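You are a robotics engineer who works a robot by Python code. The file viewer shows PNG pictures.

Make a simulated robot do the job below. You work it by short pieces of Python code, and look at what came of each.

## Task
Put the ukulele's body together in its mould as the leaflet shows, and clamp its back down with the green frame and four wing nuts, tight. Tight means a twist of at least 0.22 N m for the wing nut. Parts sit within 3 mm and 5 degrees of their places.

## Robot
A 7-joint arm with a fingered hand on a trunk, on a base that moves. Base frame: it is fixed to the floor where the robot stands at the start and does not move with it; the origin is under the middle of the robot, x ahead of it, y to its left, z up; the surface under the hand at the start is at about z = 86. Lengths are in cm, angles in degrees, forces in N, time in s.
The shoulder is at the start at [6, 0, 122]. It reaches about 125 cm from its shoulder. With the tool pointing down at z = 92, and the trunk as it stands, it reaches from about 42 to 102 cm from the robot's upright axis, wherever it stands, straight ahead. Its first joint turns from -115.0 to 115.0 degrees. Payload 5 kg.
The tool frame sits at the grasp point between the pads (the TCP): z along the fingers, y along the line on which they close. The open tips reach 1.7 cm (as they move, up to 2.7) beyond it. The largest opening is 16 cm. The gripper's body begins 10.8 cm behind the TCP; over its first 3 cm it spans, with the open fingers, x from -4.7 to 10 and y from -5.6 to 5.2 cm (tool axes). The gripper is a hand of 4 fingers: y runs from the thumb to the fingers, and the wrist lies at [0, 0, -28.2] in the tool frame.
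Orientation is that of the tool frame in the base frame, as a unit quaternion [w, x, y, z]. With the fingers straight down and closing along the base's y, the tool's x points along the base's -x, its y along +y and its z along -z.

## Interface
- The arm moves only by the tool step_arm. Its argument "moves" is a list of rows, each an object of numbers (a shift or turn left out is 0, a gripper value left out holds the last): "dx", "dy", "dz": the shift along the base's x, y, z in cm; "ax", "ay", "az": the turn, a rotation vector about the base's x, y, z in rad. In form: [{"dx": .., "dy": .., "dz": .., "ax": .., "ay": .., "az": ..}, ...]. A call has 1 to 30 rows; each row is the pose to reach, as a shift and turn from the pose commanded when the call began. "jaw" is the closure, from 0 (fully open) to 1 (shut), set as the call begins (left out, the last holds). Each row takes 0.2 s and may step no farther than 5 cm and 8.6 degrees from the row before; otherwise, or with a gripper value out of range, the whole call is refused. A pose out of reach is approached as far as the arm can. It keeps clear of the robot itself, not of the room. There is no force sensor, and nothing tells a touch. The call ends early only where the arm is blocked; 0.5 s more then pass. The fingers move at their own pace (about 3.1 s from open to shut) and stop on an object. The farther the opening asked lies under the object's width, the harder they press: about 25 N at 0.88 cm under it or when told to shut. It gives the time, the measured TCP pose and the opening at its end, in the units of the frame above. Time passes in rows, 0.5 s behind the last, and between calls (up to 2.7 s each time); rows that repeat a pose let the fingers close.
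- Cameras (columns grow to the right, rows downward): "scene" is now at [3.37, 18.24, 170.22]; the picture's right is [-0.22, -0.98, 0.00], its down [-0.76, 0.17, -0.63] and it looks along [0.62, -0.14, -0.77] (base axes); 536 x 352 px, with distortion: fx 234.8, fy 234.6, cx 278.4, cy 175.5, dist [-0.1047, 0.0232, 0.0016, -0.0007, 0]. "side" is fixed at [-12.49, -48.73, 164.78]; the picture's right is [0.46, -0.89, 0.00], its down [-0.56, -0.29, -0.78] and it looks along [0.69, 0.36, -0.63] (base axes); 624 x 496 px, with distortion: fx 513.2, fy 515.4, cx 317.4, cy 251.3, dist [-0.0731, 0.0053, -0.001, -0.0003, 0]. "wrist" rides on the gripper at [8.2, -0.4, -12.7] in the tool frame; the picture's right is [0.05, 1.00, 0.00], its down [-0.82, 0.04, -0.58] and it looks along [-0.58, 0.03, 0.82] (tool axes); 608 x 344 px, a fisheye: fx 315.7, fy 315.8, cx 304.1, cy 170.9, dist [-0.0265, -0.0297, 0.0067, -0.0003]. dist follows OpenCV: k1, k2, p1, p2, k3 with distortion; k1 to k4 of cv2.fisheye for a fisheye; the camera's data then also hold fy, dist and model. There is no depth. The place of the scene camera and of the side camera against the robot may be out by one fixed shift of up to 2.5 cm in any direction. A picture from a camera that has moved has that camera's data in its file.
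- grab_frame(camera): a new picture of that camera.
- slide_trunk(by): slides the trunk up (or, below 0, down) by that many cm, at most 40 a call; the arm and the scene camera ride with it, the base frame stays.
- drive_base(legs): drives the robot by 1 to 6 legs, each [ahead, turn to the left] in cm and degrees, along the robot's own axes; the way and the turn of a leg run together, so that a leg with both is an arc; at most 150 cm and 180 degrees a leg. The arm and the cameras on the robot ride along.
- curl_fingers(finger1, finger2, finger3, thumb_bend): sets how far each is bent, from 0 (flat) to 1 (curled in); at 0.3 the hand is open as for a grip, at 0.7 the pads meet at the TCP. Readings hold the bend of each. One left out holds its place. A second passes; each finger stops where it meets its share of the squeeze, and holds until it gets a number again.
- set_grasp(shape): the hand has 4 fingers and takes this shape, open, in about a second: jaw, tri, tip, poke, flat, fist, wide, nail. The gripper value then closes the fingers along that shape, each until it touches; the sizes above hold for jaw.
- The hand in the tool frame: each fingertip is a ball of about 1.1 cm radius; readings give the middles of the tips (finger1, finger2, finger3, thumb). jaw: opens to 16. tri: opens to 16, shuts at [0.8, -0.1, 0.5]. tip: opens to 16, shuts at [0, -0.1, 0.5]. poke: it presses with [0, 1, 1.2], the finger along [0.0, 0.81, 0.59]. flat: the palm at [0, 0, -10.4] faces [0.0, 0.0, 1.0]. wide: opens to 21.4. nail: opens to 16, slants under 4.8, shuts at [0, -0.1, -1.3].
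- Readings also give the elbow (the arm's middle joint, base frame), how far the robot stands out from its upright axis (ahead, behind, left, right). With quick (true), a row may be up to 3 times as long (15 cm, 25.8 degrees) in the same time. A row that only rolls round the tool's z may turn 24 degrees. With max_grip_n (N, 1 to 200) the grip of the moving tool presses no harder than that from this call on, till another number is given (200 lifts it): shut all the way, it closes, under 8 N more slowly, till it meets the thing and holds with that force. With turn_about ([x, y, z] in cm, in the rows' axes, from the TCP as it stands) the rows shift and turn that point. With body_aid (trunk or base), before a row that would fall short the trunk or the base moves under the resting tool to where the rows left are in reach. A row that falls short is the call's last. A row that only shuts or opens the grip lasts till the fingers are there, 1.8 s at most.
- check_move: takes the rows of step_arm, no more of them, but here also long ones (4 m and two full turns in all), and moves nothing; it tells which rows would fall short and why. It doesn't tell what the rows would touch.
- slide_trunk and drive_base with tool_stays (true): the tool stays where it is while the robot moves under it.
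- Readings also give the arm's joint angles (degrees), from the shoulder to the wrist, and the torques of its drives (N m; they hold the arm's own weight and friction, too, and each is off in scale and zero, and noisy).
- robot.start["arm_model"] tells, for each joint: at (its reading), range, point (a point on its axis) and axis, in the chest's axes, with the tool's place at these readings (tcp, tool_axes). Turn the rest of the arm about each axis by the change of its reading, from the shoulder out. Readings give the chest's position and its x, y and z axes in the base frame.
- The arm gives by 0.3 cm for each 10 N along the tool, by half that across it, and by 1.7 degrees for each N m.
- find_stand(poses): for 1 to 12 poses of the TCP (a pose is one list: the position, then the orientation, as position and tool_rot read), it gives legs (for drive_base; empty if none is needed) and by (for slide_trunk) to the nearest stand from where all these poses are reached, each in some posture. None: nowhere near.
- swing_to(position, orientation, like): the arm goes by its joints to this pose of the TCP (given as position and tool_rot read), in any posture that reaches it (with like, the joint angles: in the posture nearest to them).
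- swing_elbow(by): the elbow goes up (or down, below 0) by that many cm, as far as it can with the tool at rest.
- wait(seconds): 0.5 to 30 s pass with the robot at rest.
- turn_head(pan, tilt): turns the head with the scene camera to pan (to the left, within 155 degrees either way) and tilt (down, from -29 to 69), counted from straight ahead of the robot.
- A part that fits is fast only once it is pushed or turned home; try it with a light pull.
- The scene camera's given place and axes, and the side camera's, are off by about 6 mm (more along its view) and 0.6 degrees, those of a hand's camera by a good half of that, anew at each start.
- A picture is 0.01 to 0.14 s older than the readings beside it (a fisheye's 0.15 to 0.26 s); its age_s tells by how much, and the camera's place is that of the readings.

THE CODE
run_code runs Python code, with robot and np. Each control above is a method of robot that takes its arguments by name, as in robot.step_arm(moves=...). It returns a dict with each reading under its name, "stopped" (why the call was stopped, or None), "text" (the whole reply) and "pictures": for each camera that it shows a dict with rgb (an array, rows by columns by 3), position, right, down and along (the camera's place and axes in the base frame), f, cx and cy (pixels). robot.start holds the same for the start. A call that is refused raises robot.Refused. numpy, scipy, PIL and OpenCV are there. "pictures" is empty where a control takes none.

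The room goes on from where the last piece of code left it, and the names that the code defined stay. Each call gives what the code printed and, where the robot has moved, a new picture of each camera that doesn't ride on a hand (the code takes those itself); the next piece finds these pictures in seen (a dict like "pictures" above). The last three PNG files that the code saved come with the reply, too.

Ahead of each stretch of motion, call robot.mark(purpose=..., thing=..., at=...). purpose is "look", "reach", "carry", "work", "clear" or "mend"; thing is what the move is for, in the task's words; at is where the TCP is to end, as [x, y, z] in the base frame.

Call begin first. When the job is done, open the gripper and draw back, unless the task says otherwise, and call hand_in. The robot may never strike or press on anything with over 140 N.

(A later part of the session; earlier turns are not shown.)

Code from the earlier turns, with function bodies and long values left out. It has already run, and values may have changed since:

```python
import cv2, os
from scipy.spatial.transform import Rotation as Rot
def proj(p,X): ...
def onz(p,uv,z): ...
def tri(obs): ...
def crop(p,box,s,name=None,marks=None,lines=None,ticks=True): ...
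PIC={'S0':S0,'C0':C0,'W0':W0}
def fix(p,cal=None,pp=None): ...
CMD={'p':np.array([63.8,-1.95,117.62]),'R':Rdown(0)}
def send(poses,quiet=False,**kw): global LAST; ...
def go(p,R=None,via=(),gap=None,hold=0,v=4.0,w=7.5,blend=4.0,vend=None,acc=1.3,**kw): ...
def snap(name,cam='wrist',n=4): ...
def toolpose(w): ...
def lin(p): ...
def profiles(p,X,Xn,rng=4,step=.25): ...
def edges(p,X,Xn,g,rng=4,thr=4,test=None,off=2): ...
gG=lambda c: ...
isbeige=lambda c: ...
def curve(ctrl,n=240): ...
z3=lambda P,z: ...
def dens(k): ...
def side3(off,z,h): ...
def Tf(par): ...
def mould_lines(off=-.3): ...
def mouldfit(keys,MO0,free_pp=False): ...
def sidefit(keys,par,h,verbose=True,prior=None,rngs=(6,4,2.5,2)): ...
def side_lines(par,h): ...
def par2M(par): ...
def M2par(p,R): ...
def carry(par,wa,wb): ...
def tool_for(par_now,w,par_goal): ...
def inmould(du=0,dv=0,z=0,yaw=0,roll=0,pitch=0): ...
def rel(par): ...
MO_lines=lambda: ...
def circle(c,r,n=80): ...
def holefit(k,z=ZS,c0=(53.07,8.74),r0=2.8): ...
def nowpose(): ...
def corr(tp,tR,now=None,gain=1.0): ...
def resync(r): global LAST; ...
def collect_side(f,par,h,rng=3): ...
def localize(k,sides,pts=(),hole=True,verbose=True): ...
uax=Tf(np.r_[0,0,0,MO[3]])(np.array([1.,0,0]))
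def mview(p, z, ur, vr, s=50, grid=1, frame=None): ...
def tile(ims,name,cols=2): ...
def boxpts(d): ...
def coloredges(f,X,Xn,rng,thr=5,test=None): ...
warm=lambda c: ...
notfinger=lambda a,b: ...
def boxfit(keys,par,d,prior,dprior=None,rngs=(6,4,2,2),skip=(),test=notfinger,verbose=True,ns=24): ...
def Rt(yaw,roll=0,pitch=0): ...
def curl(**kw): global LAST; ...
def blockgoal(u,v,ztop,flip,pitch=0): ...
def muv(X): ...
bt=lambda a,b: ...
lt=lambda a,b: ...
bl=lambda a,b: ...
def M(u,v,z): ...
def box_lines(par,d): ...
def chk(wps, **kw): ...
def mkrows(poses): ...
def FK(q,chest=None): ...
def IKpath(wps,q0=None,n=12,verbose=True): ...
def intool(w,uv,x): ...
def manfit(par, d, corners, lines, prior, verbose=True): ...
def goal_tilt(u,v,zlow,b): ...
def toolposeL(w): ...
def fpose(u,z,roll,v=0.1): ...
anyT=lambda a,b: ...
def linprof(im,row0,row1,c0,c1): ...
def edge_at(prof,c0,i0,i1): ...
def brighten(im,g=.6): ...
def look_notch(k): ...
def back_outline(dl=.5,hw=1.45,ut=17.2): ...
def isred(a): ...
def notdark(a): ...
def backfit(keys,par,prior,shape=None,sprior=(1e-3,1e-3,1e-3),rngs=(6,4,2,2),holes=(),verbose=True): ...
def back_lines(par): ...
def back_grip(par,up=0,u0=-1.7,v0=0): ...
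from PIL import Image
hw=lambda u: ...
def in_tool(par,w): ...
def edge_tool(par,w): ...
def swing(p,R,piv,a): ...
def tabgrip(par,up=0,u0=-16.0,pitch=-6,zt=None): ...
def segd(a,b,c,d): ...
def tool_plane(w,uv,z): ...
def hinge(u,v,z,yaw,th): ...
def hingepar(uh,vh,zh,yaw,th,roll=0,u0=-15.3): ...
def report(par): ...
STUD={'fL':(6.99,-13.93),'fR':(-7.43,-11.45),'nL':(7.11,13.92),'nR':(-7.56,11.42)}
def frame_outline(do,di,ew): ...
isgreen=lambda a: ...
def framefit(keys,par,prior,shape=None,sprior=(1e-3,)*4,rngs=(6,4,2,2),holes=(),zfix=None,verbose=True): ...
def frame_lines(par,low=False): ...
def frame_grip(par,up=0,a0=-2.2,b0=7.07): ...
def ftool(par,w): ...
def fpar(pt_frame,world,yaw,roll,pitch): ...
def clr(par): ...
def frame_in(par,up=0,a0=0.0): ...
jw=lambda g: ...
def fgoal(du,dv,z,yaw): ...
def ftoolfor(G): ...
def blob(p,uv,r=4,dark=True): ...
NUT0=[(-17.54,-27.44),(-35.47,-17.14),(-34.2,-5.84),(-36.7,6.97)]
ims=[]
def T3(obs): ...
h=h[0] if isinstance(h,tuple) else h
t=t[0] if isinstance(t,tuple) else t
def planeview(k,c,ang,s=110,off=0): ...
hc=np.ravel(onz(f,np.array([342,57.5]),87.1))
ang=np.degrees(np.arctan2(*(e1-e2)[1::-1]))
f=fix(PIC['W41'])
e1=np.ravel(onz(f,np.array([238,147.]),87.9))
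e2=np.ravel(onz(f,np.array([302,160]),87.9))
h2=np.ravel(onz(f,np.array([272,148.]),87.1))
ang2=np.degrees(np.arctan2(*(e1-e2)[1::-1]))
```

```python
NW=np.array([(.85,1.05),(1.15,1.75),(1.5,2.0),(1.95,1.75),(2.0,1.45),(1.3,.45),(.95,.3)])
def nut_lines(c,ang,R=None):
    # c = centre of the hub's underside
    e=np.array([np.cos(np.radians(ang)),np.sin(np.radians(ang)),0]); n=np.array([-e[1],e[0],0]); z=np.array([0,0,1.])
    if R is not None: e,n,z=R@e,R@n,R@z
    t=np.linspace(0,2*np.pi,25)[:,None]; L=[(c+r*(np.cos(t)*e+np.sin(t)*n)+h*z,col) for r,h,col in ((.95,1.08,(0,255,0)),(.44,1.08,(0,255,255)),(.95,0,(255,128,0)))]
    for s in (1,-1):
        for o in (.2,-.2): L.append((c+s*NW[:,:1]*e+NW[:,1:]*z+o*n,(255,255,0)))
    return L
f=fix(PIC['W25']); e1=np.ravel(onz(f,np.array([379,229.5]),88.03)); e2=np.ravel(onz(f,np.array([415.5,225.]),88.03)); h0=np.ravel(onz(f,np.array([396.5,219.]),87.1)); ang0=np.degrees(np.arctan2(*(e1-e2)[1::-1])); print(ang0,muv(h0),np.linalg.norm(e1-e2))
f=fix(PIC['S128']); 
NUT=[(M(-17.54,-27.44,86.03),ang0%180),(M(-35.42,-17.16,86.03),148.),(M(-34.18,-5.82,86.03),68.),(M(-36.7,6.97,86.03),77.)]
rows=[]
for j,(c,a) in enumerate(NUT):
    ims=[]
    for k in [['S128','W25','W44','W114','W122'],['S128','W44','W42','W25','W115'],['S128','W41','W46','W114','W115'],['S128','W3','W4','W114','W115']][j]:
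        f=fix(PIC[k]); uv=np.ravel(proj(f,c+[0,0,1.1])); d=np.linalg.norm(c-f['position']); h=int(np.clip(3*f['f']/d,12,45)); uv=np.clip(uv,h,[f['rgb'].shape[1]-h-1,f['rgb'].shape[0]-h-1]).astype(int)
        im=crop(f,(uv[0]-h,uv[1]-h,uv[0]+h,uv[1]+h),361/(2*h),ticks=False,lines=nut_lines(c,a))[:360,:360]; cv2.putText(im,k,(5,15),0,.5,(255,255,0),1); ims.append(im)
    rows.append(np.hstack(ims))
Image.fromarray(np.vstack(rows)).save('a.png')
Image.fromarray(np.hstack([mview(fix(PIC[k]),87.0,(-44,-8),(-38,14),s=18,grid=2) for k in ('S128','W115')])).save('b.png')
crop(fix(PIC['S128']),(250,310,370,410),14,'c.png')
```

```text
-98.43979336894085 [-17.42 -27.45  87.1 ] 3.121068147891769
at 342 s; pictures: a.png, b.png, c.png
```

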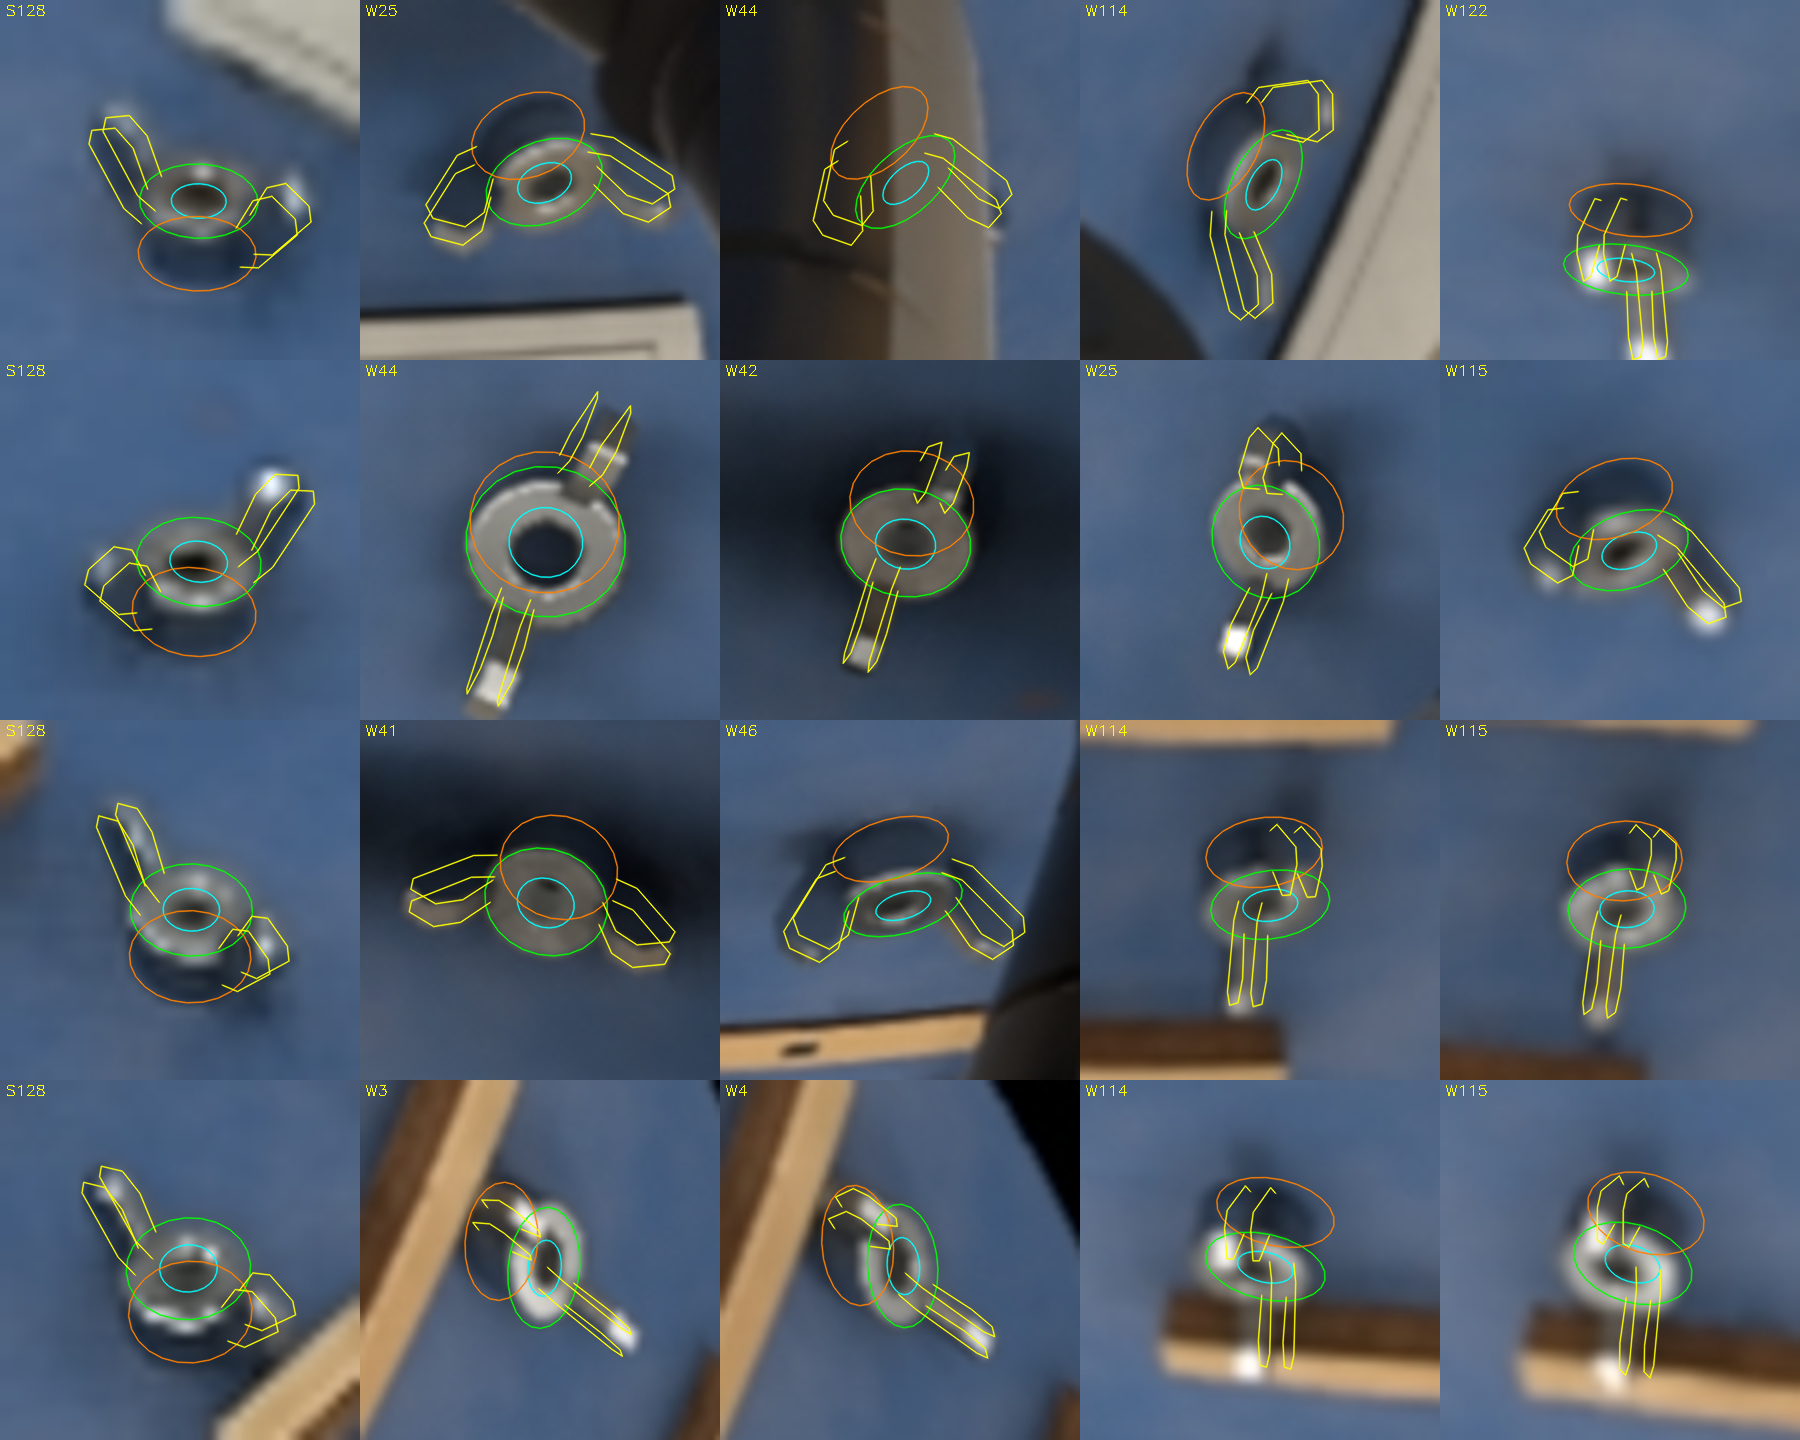

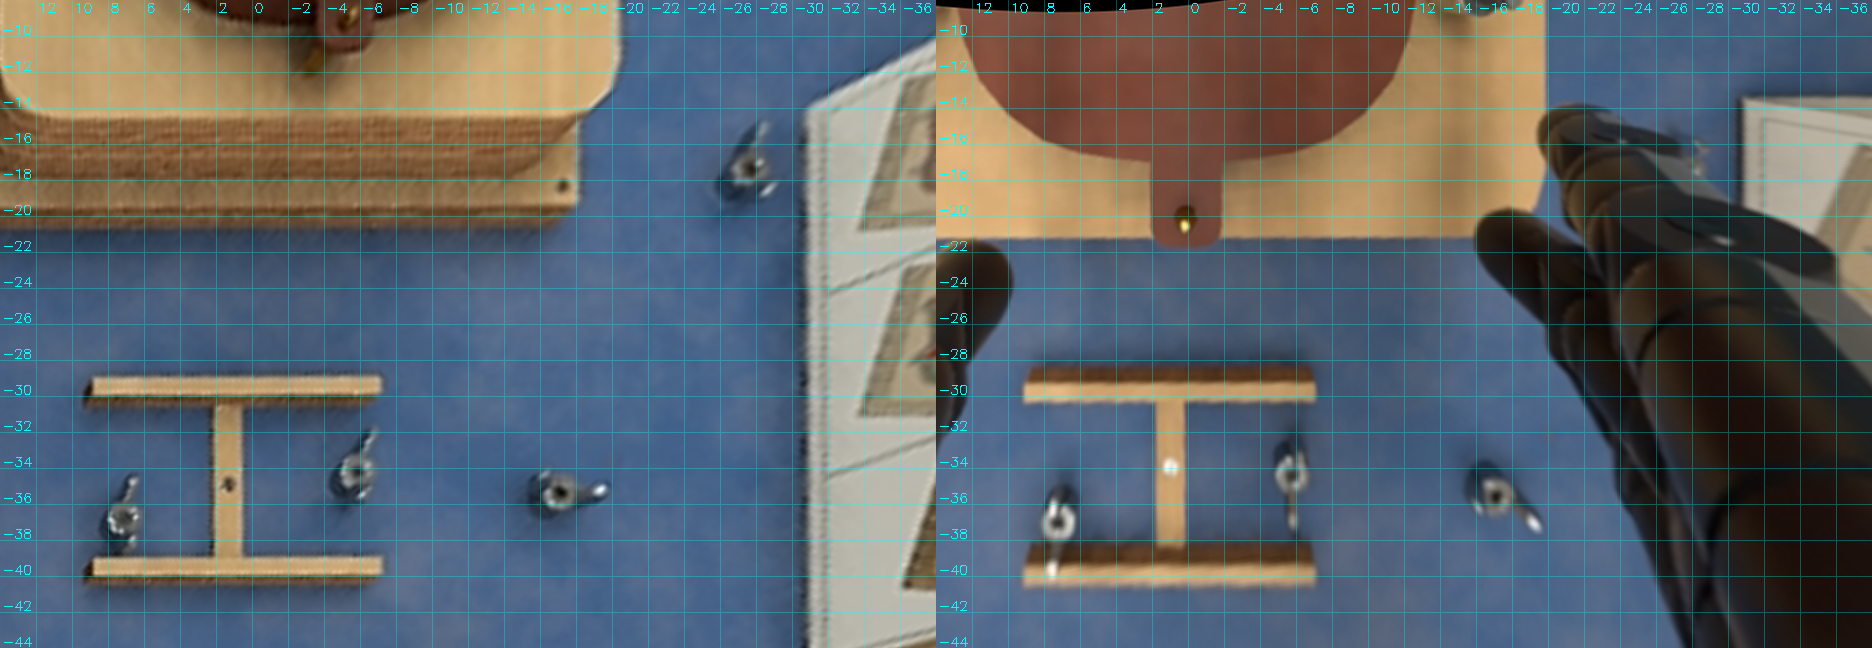

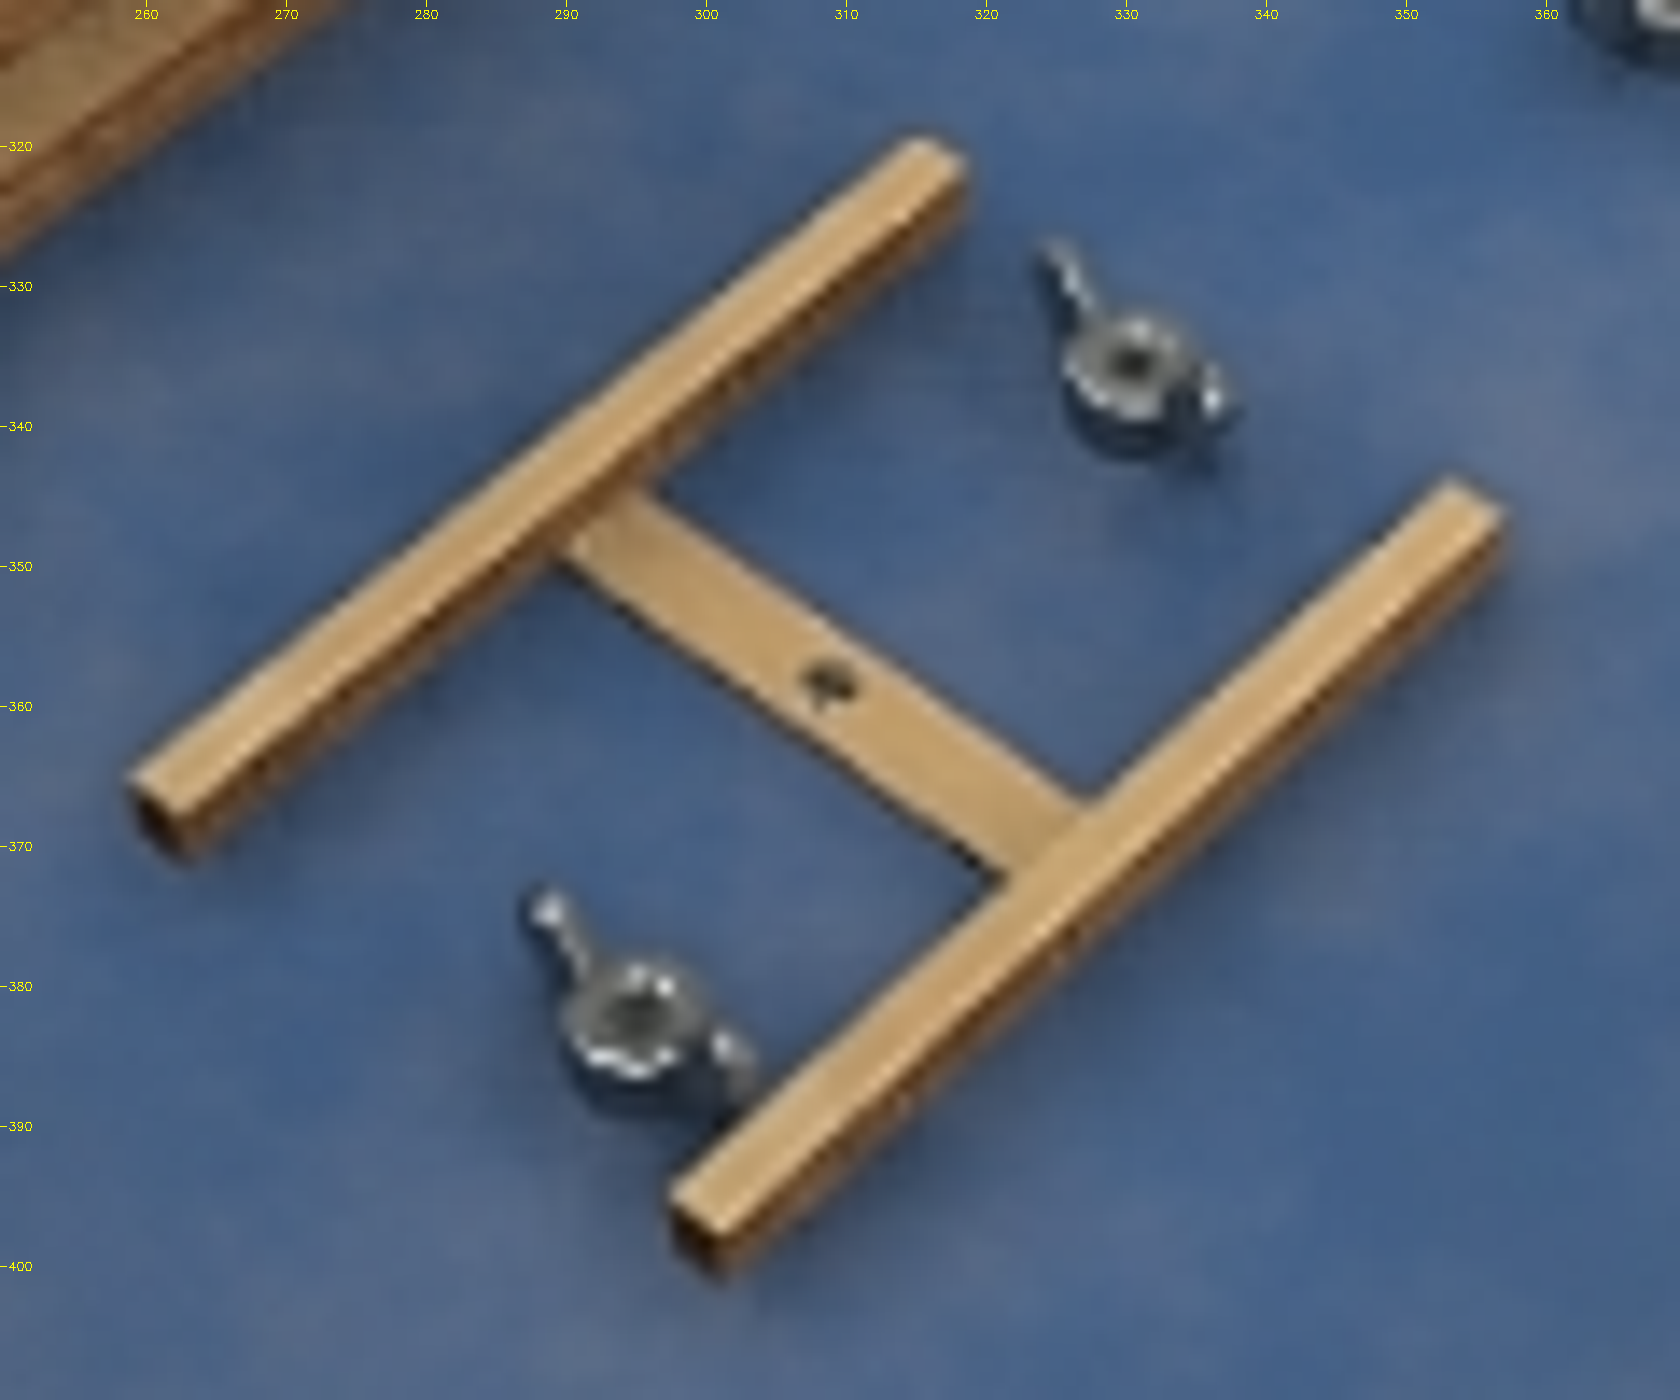

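```python
NUT[3]=(M(-36.7,7.1,86.03),75.)
def yaw_of(R): return np.degrees(np.arctan2(R[1,1],R[0,1]))-90
def Rz(a): return Rot.from_euler('z',a,degrees=True).as_matrix()
c1,a1=NUT[1]; y1=a1-180; pN=np.r_[c1[:2],85.85]
_=chk([(M(-4,-2,102),Rt(-185)),(M(-18,-9,103),Rt(-120)),(pN+[0,0,9],Rt(y1-10)),(pN,Rt(y1))])
robot.mark(purpose='clear',thing='green frame',at=[float(x) for x in M(-3,-1.5,102)])
p=CMD['p'].copy(); R=CMD['R'].copy()
r=send([(p+[0,0,z],R) for z in (.3,.55,.7)],jaw=jw(16.0))
r=go(M(-3,-1.5,102),Rt(-183),via=[(CMD['p']+[0,0,2.2],R)],v=2.5,blend=1.0)
robot.mark(purpose='reach',thing='wing nut',at=[float(x) for x in pN])
LAST=robot.set_grasp(shape='nail')
snap('S129','side'); snap('W129','wrist')
r=go(pN+[0,0,4.2],Rt(y1),via=[(M(-19,-9,103),Rt(-110)),(pN+[0,0,10]+1.5*uax,Rt(y1-8))],v=4,w=8.4,blend=3,gap=3.2,hold=2,max_grip_n=200)
snap('W130','wrist')
w=PIC['W130']; crop(dict(fix(w),rgb=brighten(w['rgb'],.8)),(0,0,608,344),3,'a.png',lines=nut_lines(c1,a1))
crop(fix(PIC['S129']),(100,180,290,320),8,'b.png')
```

```text
6 every row is in reach
fingertips at the last pose, as now bent (base frame): [[64.4, -15.1, 85.7], [67.1, -16.5, 85.8], [69.5, -18.3, 85.7], [56.6, -33.3, 85.9]]
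t 343.0 pos [54.49 13.6  96.53] err [ 0.   -0.08 -0.11] roterr [ 0.22 -0.09 -0.19] gap 15.9 stopped None
   q [-33.8, 28.7, -21.1, 127.7, 22.9, 26.6, 99.7] tau [-0.13, -34.5, -2.65, -8.21, -0.13, -0.09, 0.07]
   tips [[3.04, 8.91, 0.68], [0.05, 9.06, 0.67], [-2.99, 8.84, 0.74], [0.01, -9.15, 0.45]] bend [0.3, 0.3, 0.31, 0.31]
t 344.5 pos [ 54.98  10.32 101.94] err [-0.02  0.03 -0.06] roterr [ 0.11 -0.   -0.21] gap 16.01 stopped None
   q [-31.2, 22.7, -22.5, 127.1, 15.9, 32.7, 90.4] tau [0.31, -32.35, -2.55, -11.29, -0.1, 0.06, -0.07]
   tips [[3.04, 8.91, 0.68], [0.01, 9.05, 0.71], [-3.02, 9.07, 0.64], [0.08, -9.33, 0.44]] bend [0.3, 0.3, 0.3, 0.3]
t 350.3 pos [ 61.87 -25.09  89.98] err [ 0.1  -0.02 -0.07] roterr [-0.08  0.14 -0.05] gap 3.32 stopped None
   q [33.0, 41.5, 10.7, 111.6, -15.1, 28.4, -69.2] tau [0.95, -46.3, 3.27, -9.03, 0.08, -0.09, 0.0]
   tips [[3.02, 12.48, -1.53], [-0.01, 2.62, -1.19], [-2.92, 12.54, -1.54], [0.0, -2.92, -1.4]] bend [0.02, 0.67, 0.01, 0.52]
at 350 s; pictures: scene, side, a.png, b.png
```

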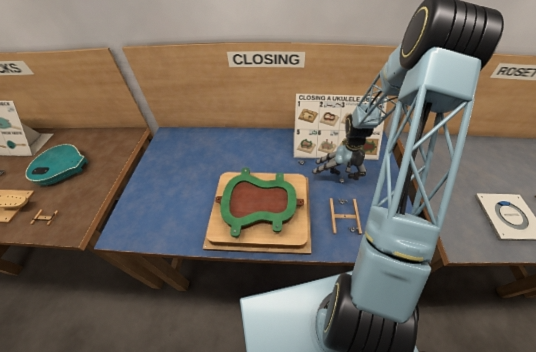

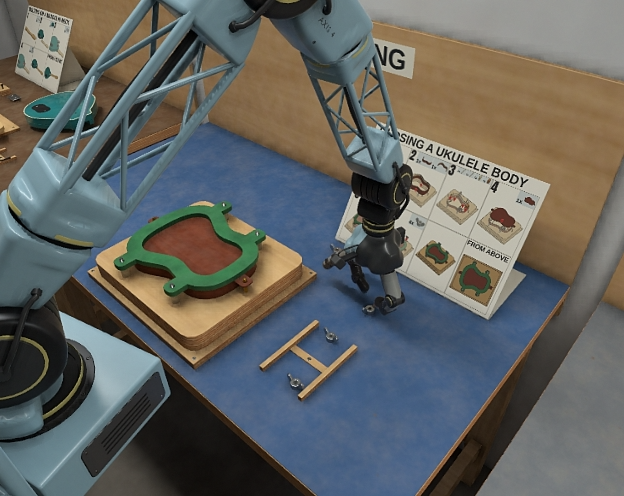

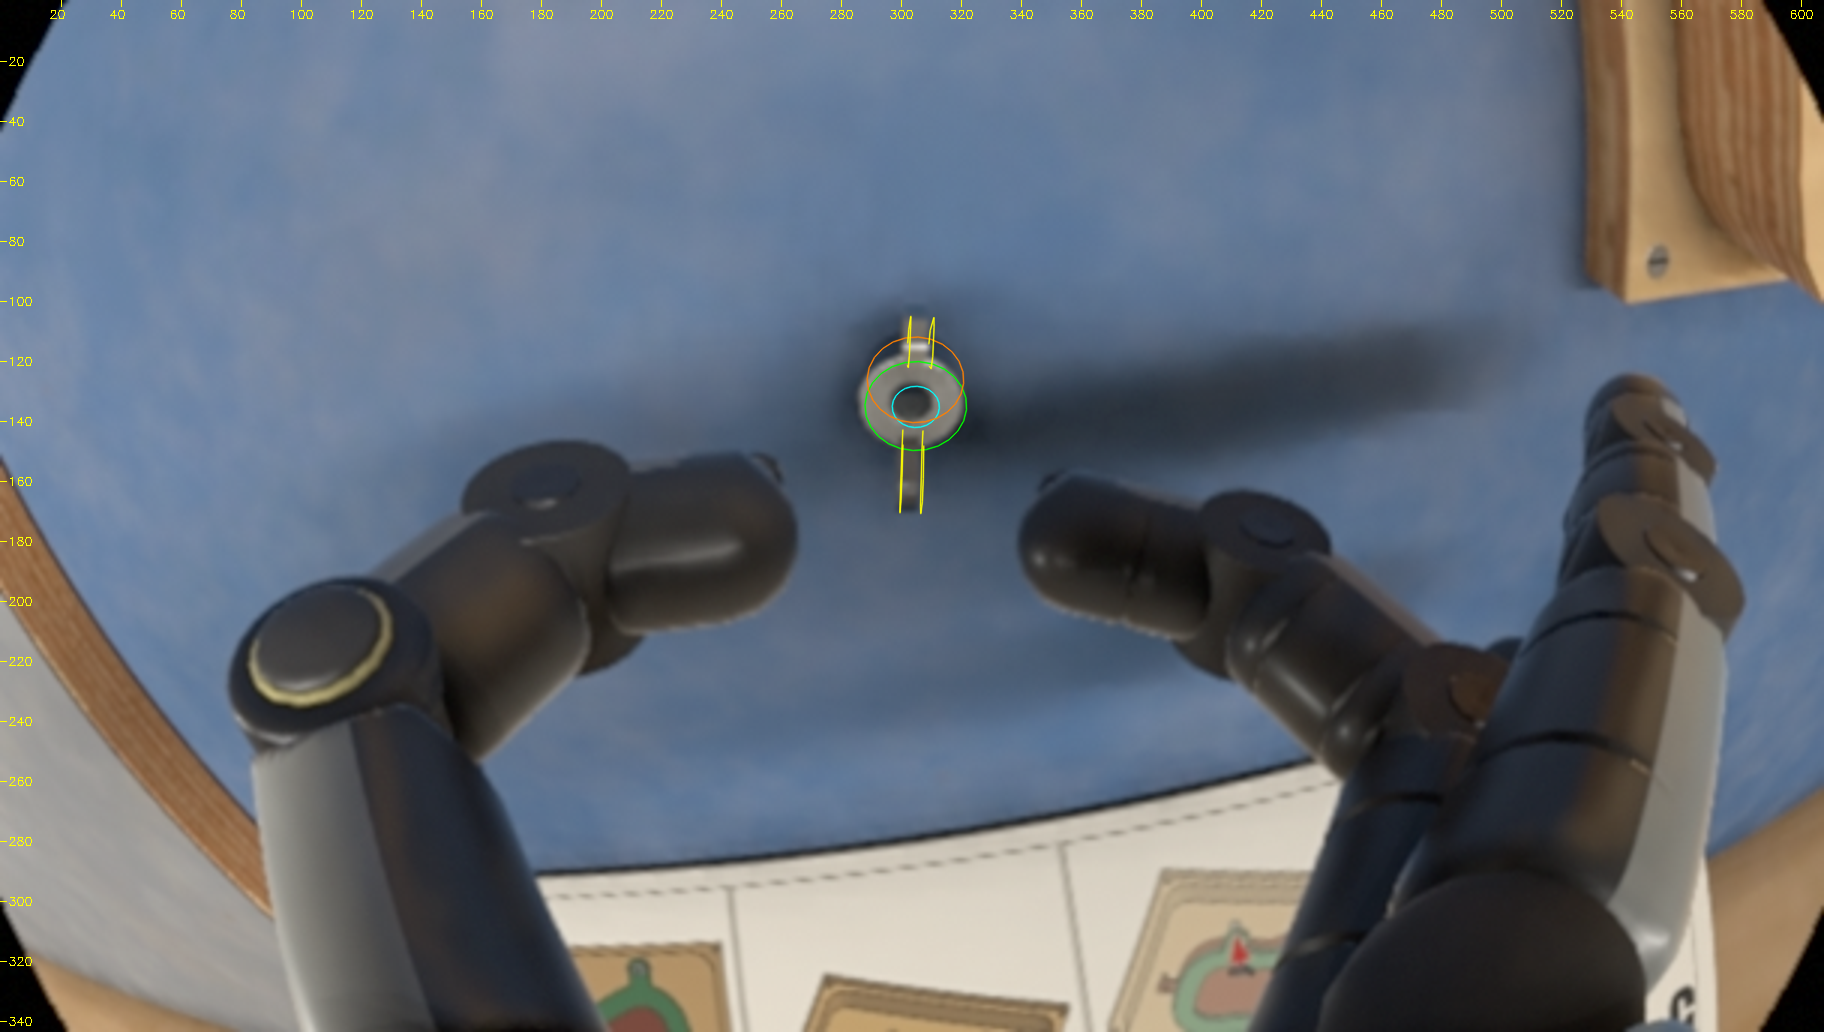

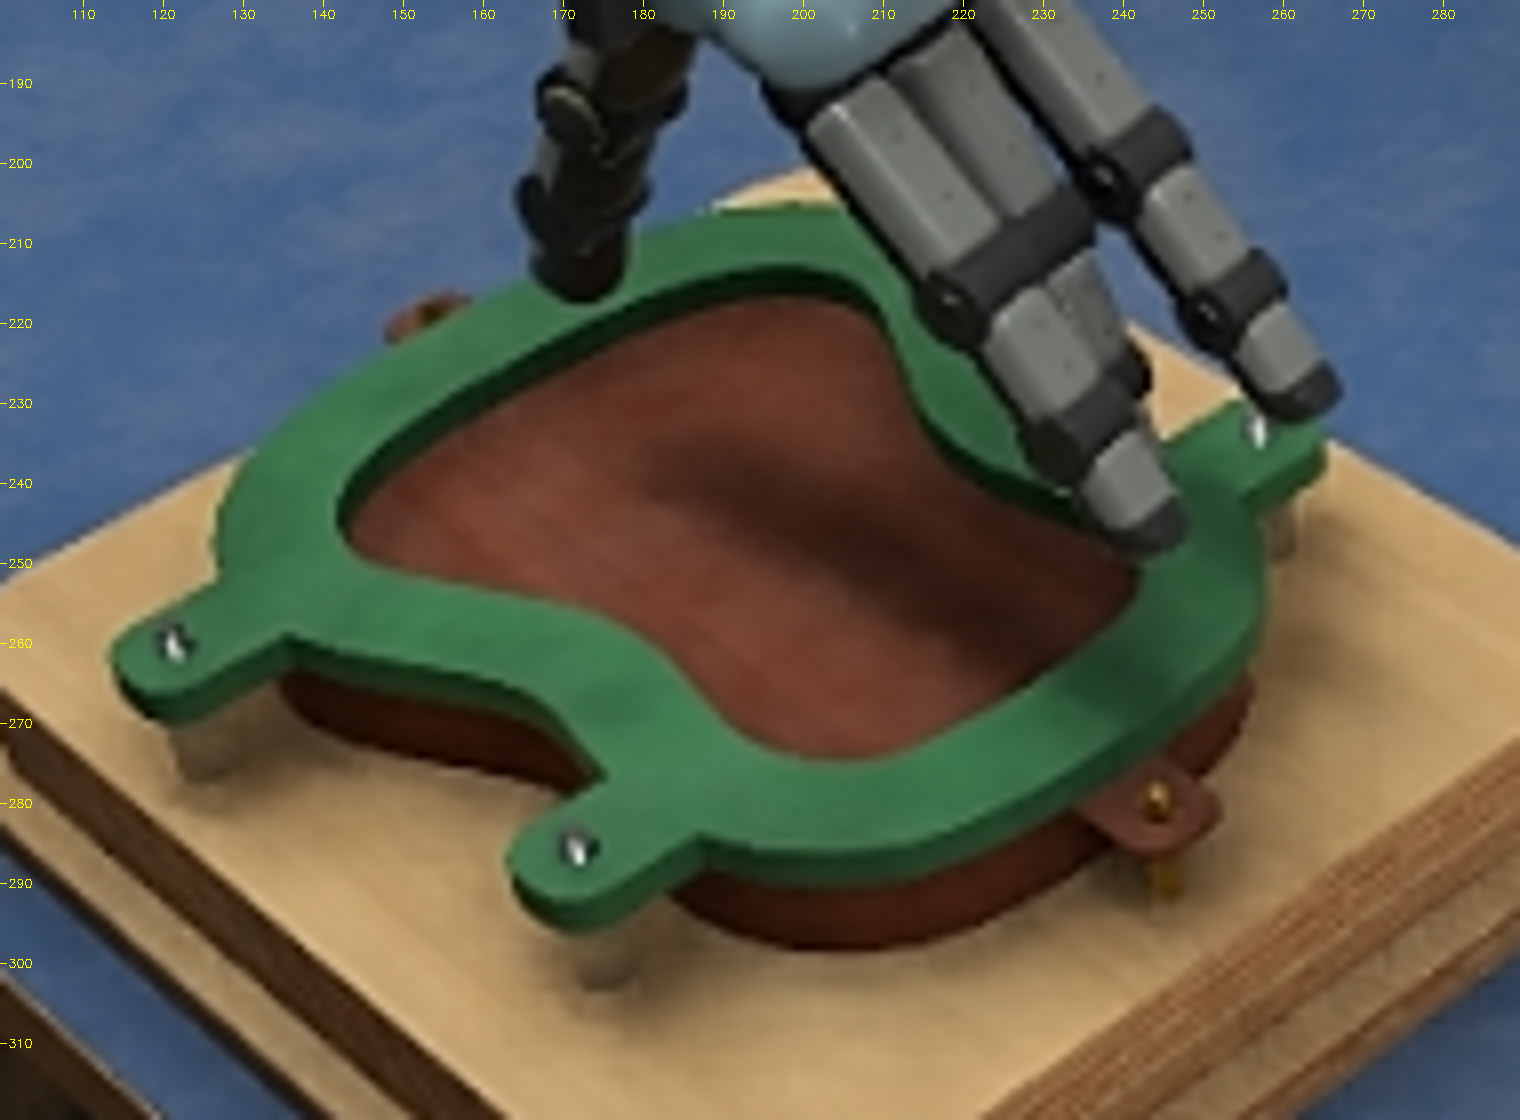

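```python
from scipy.ndimage import map_coordinates, gaussian_filter
from scipy.optimize import minimize
def nutpts():
    t=np.radians(np.r_[np.arange(22,160,8),np.arange(202,340,8)]); P=[np.c_[.95*np.cos(t),.95*np.sin(t),0*t+1.08]]; N=[np.c_[1.0*np.cos(t),1.0*np.sin(t),0*t+1.08]]
    t=np.radians(np.arange(0,360,20)); P.append(np.c_[.43*np.cos(t),.43*np.sin(t),0*t+1.08]); N.append(np.c_[.48*np.cos(t),.48*np.sin(t),0*t+1.08])
    W=np.array([(.95,1.3),(1.1,1.6),(1.25,1.8),(1.45,1.97),(1.65,1.92),(1.85,1.8)])
    for s in (1,-1):
        for o in (1,-1): P.append(np.c_[s*W[:,0],0*W[:,0]+.2*o,W[:,1]]); N.append(np.c_[s*W[:,0],0*W[:,0]+.25*o,W[:,1]])
    return np.vstack(P),np.vstack(N)
NP,NN=nutpts()
def nutfit(k,c,ang,sz=.05,rng=.35,arng=(0,),tilt=False,verbose=True):
    f=fix(PIC[k]); g=np.log(f['rgb'].astype(float)+25)
    def mk(sig):
        gx=[gaussian_filter(g[...,i],sig,order=(0,1)) for i in range(3)]; gy=[gaussian_filter(g[...,i],sig,order=(1,0)) for i in range(3)]
        def cost(v):
            R=Rz(ang+v[3]*20)
            if tilt: R=Rot.from_rotvec(np.radians([v[4]*20,v[5]*20,0])).as_matrix()@R
            o=c+v[:3]; uv=proj(f,o+NP@R.T); n=proj(f,o+NN@R.T)-uv; n/=np.linalg.norm(n,axis=1)[:,None]
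            d=np.sqrt(sum((map_coordinates(gx[i],uv[:,::-1].T,order=1)*n[:,0]+map_coordinates(gy[i],uv[:,::-1].T,order=1)*n[:,1])**2 for i in range(3)))
            return -np.sqrt(d+1e-3).mean()+.002*(v[2]/sz)**2
        return cost
    c1=mk(1.3); c2=mk(.8); nv=6 if tilt else 4
    S=[np.r_[x,y,0,a/20,np.zeros(nv-4)] for x in np.arange(-rng,rng+.01,.07) for y in np.arange(-rng,rng+.01,.07) for a in arng]
    S.sort(key=c1); best=None
    for s in S[:4]:
        o=minimize(c2,s,method='Nelder-Mead',options=dict(initial_simplex=s+np.vstack([np.zeros(nv),np.eye(nv)*.06]),xatol=2e-3,fatol=1e-5))
        if best is None or o.fun<best.fun: best=o
    v=best.x; cc=c+v[:3]; a=ang+v[3]*20; tp,tR=toolpose(PIC[k])
    if verbose: print(k,'nut',muv(cc).round(2),'ang',round(a,1),'tilt',(v[4:]*20).round(1),'in tool',(tR.T@(cc-tp)).round(2),'rel ang',round((a-yaw_of(tR)+90)%180-90,1),'score',round(-best.fun,3))
    return cc,a
def nutshow(k,c,a,name='a.png',h=70,s=8,marks=None):
    f=fix(PIC[k]); uv=np.ravel(proj(f,c+[0,0,1.1])); uv=np.clip(uv,[1.4*h,h],[607-1.4*h,343-h]).astype(int); f=dict(f,rgb=brighten(f['rgb'],.7)); box=(uv[0]-1.4*h,uv[1]-h,uv[0]+1.4*h,uv[1]+h)
    Image.fromarray(np.hstack([crop(f,box,s*.6,lines=nut_lines(c,a),marks=marks),crop(f,box,s*.6)])).save(name)
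cN,aN=nutfit('W130',c1,a1,sz=.1); nutshow('W130',cN,aN)
```

```text
W130 nut [-35.47 -16.98  86.12] ang 149.4 tilt [] in tool [0.15 0.08 3.9 ] rel ang 1.4 score 0.547
at 350 s; pictures: a.png
```

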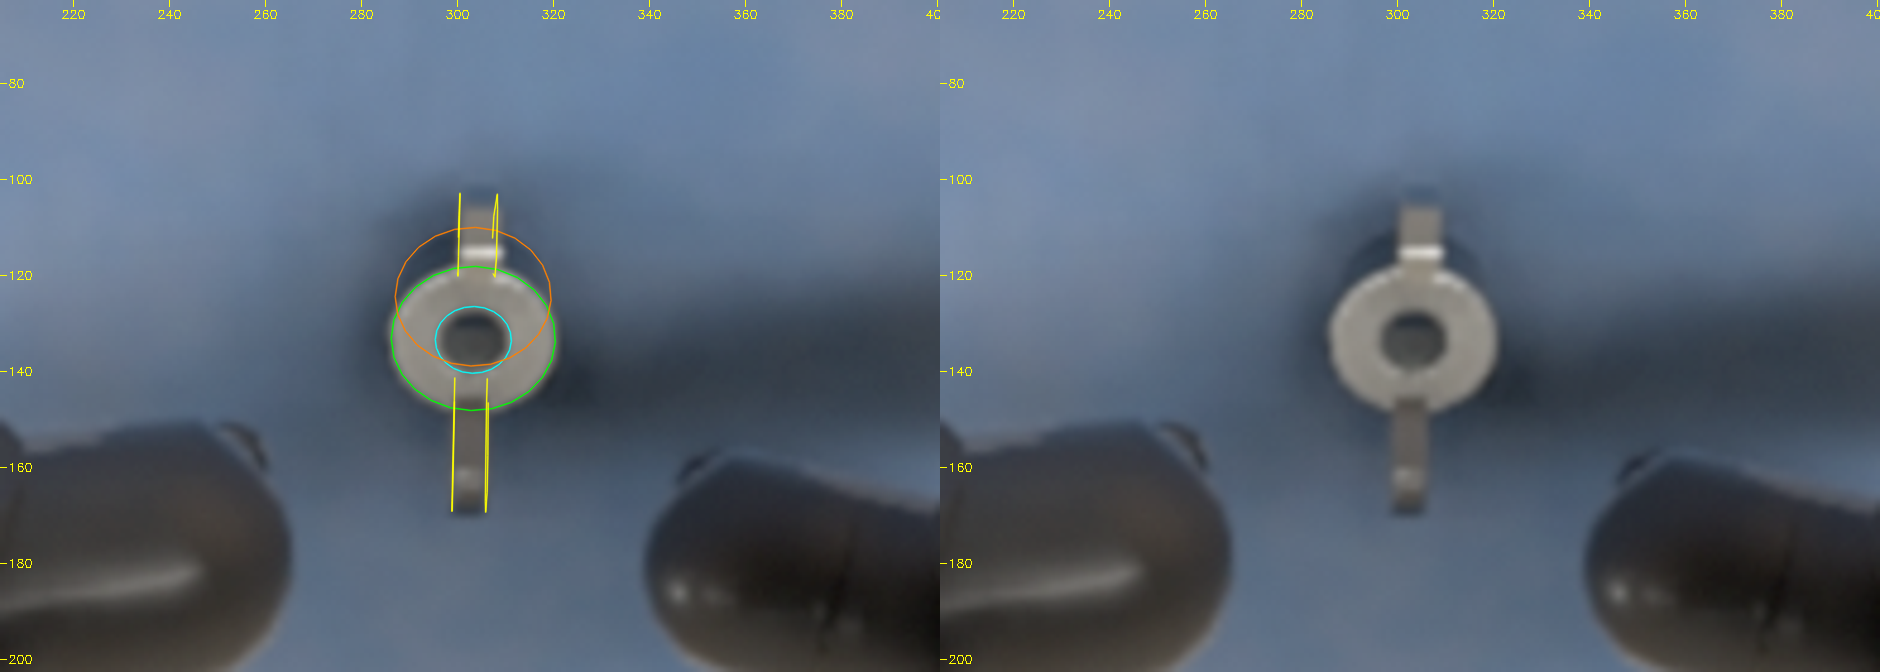

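```python
R=CMD['R']; pN=CMD['p']+R@np.array([.12,.14,0]); pN[2]=85.85
r=go(pN,R,v=1.6,acc=.8,vend=.25)
r=send([(pN,R)]*4,jaw=1.0,max_grip_n=7)
snap('W131','wrist')
robot.mark(purpose='carry',thing='wing nut',at=[float(x) for x in M(*STUD['fR'],96.3)])
r=send([(pN+[0,0,z],R) for z in (.4,1.2,2.0,2.8,3.2,3.2)])
snap('W132','wrist')
for k in ('W131','W132'):
    tp,tR=toolpose(PIC[k]); c,a=nutfit(k,tp+tR@np.array([0,-.1,-.2]),aN,sz=.15); nutshow(k,c,a,k+'.png')
Image.fromarray(np.vstack([np.array(Image.open(k+'.png')) for k in ('W131','W132')])).save('a.png')
```

```text
t 352.1 pos [ 61.59 -25.    85.84] err [-0.15 -0.11 -0.01] roterr [-0.08  0.14 -0.05] gap 3.33 stopped None
   q [31.8, 45.4, 9.3, 111.2, -16.1, 24.7, -68.1] tau [0.34, -46.42, 2.33, -7.99, 0.03, -0.12, -0.02]
   tips [[3.02, 12.48, -1.53], [-0.01, 2.62, -1.19], [-2.92, 12.54, -1.54], [0.0, -2.92, -1.4]] bend [0.02, 0.67, 0.01, 0.52]
t 353.4 pos [ 61.58 -25.    85.85] err [-0.16 -0.11  0.  ] roterr [ 0.03  0.11 -0.16] gap 1.52 stopped None
   q [31.8, 45.4, 9.3, 111.2, -16.1, 24.8, -68.1] tau [1.21, -46.6, 3.57, -8.59, 0.08, -0.16, 0.07]
   tips [[3.0, 12.32, -1.22], [0.0, 1.57, -1.3], [-2.93, 12.27, -1.31], [0.04, -2.3, -1.39]] bend [0.03, 0.72, 0.03, 0.56]
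t 354.8 pos [ 61.91 -24.86  88.97] err [ 0.17  0.03 -0.08] roterr [0.   0.   0.06] gap 1.39 stopped None
   q [32.6, 42.3, 10.4, 111.6, -15.5, 27.4, -68.6] tau [1.29, -45.01, 2.93, -9.67, 0.02, -0.03, 0.03]
   tips [[2.99, 9.8, 0.4], [0.0, 1.57, -1.3], [-2.99, 9.85, 0.35], [-0.01, -2.23, -1.42]] bend [0.24, 0.72, 0.24, 0.56]
W131 nut [-35.38 -17.11  85.91] ang 148.8 tilt [] in tool [-0.08 -0.1  -0.02] rel ang 1.0 score 0.462
W132 nut [-35.39 -17.18  89.19] ang 149.8 tilt [] in tool [-0.06 -0.11 -0.12] rel ang 1.9 score 0.388
at 355 s; pictures: scene, side, W131.png, W132.png, a.png
```

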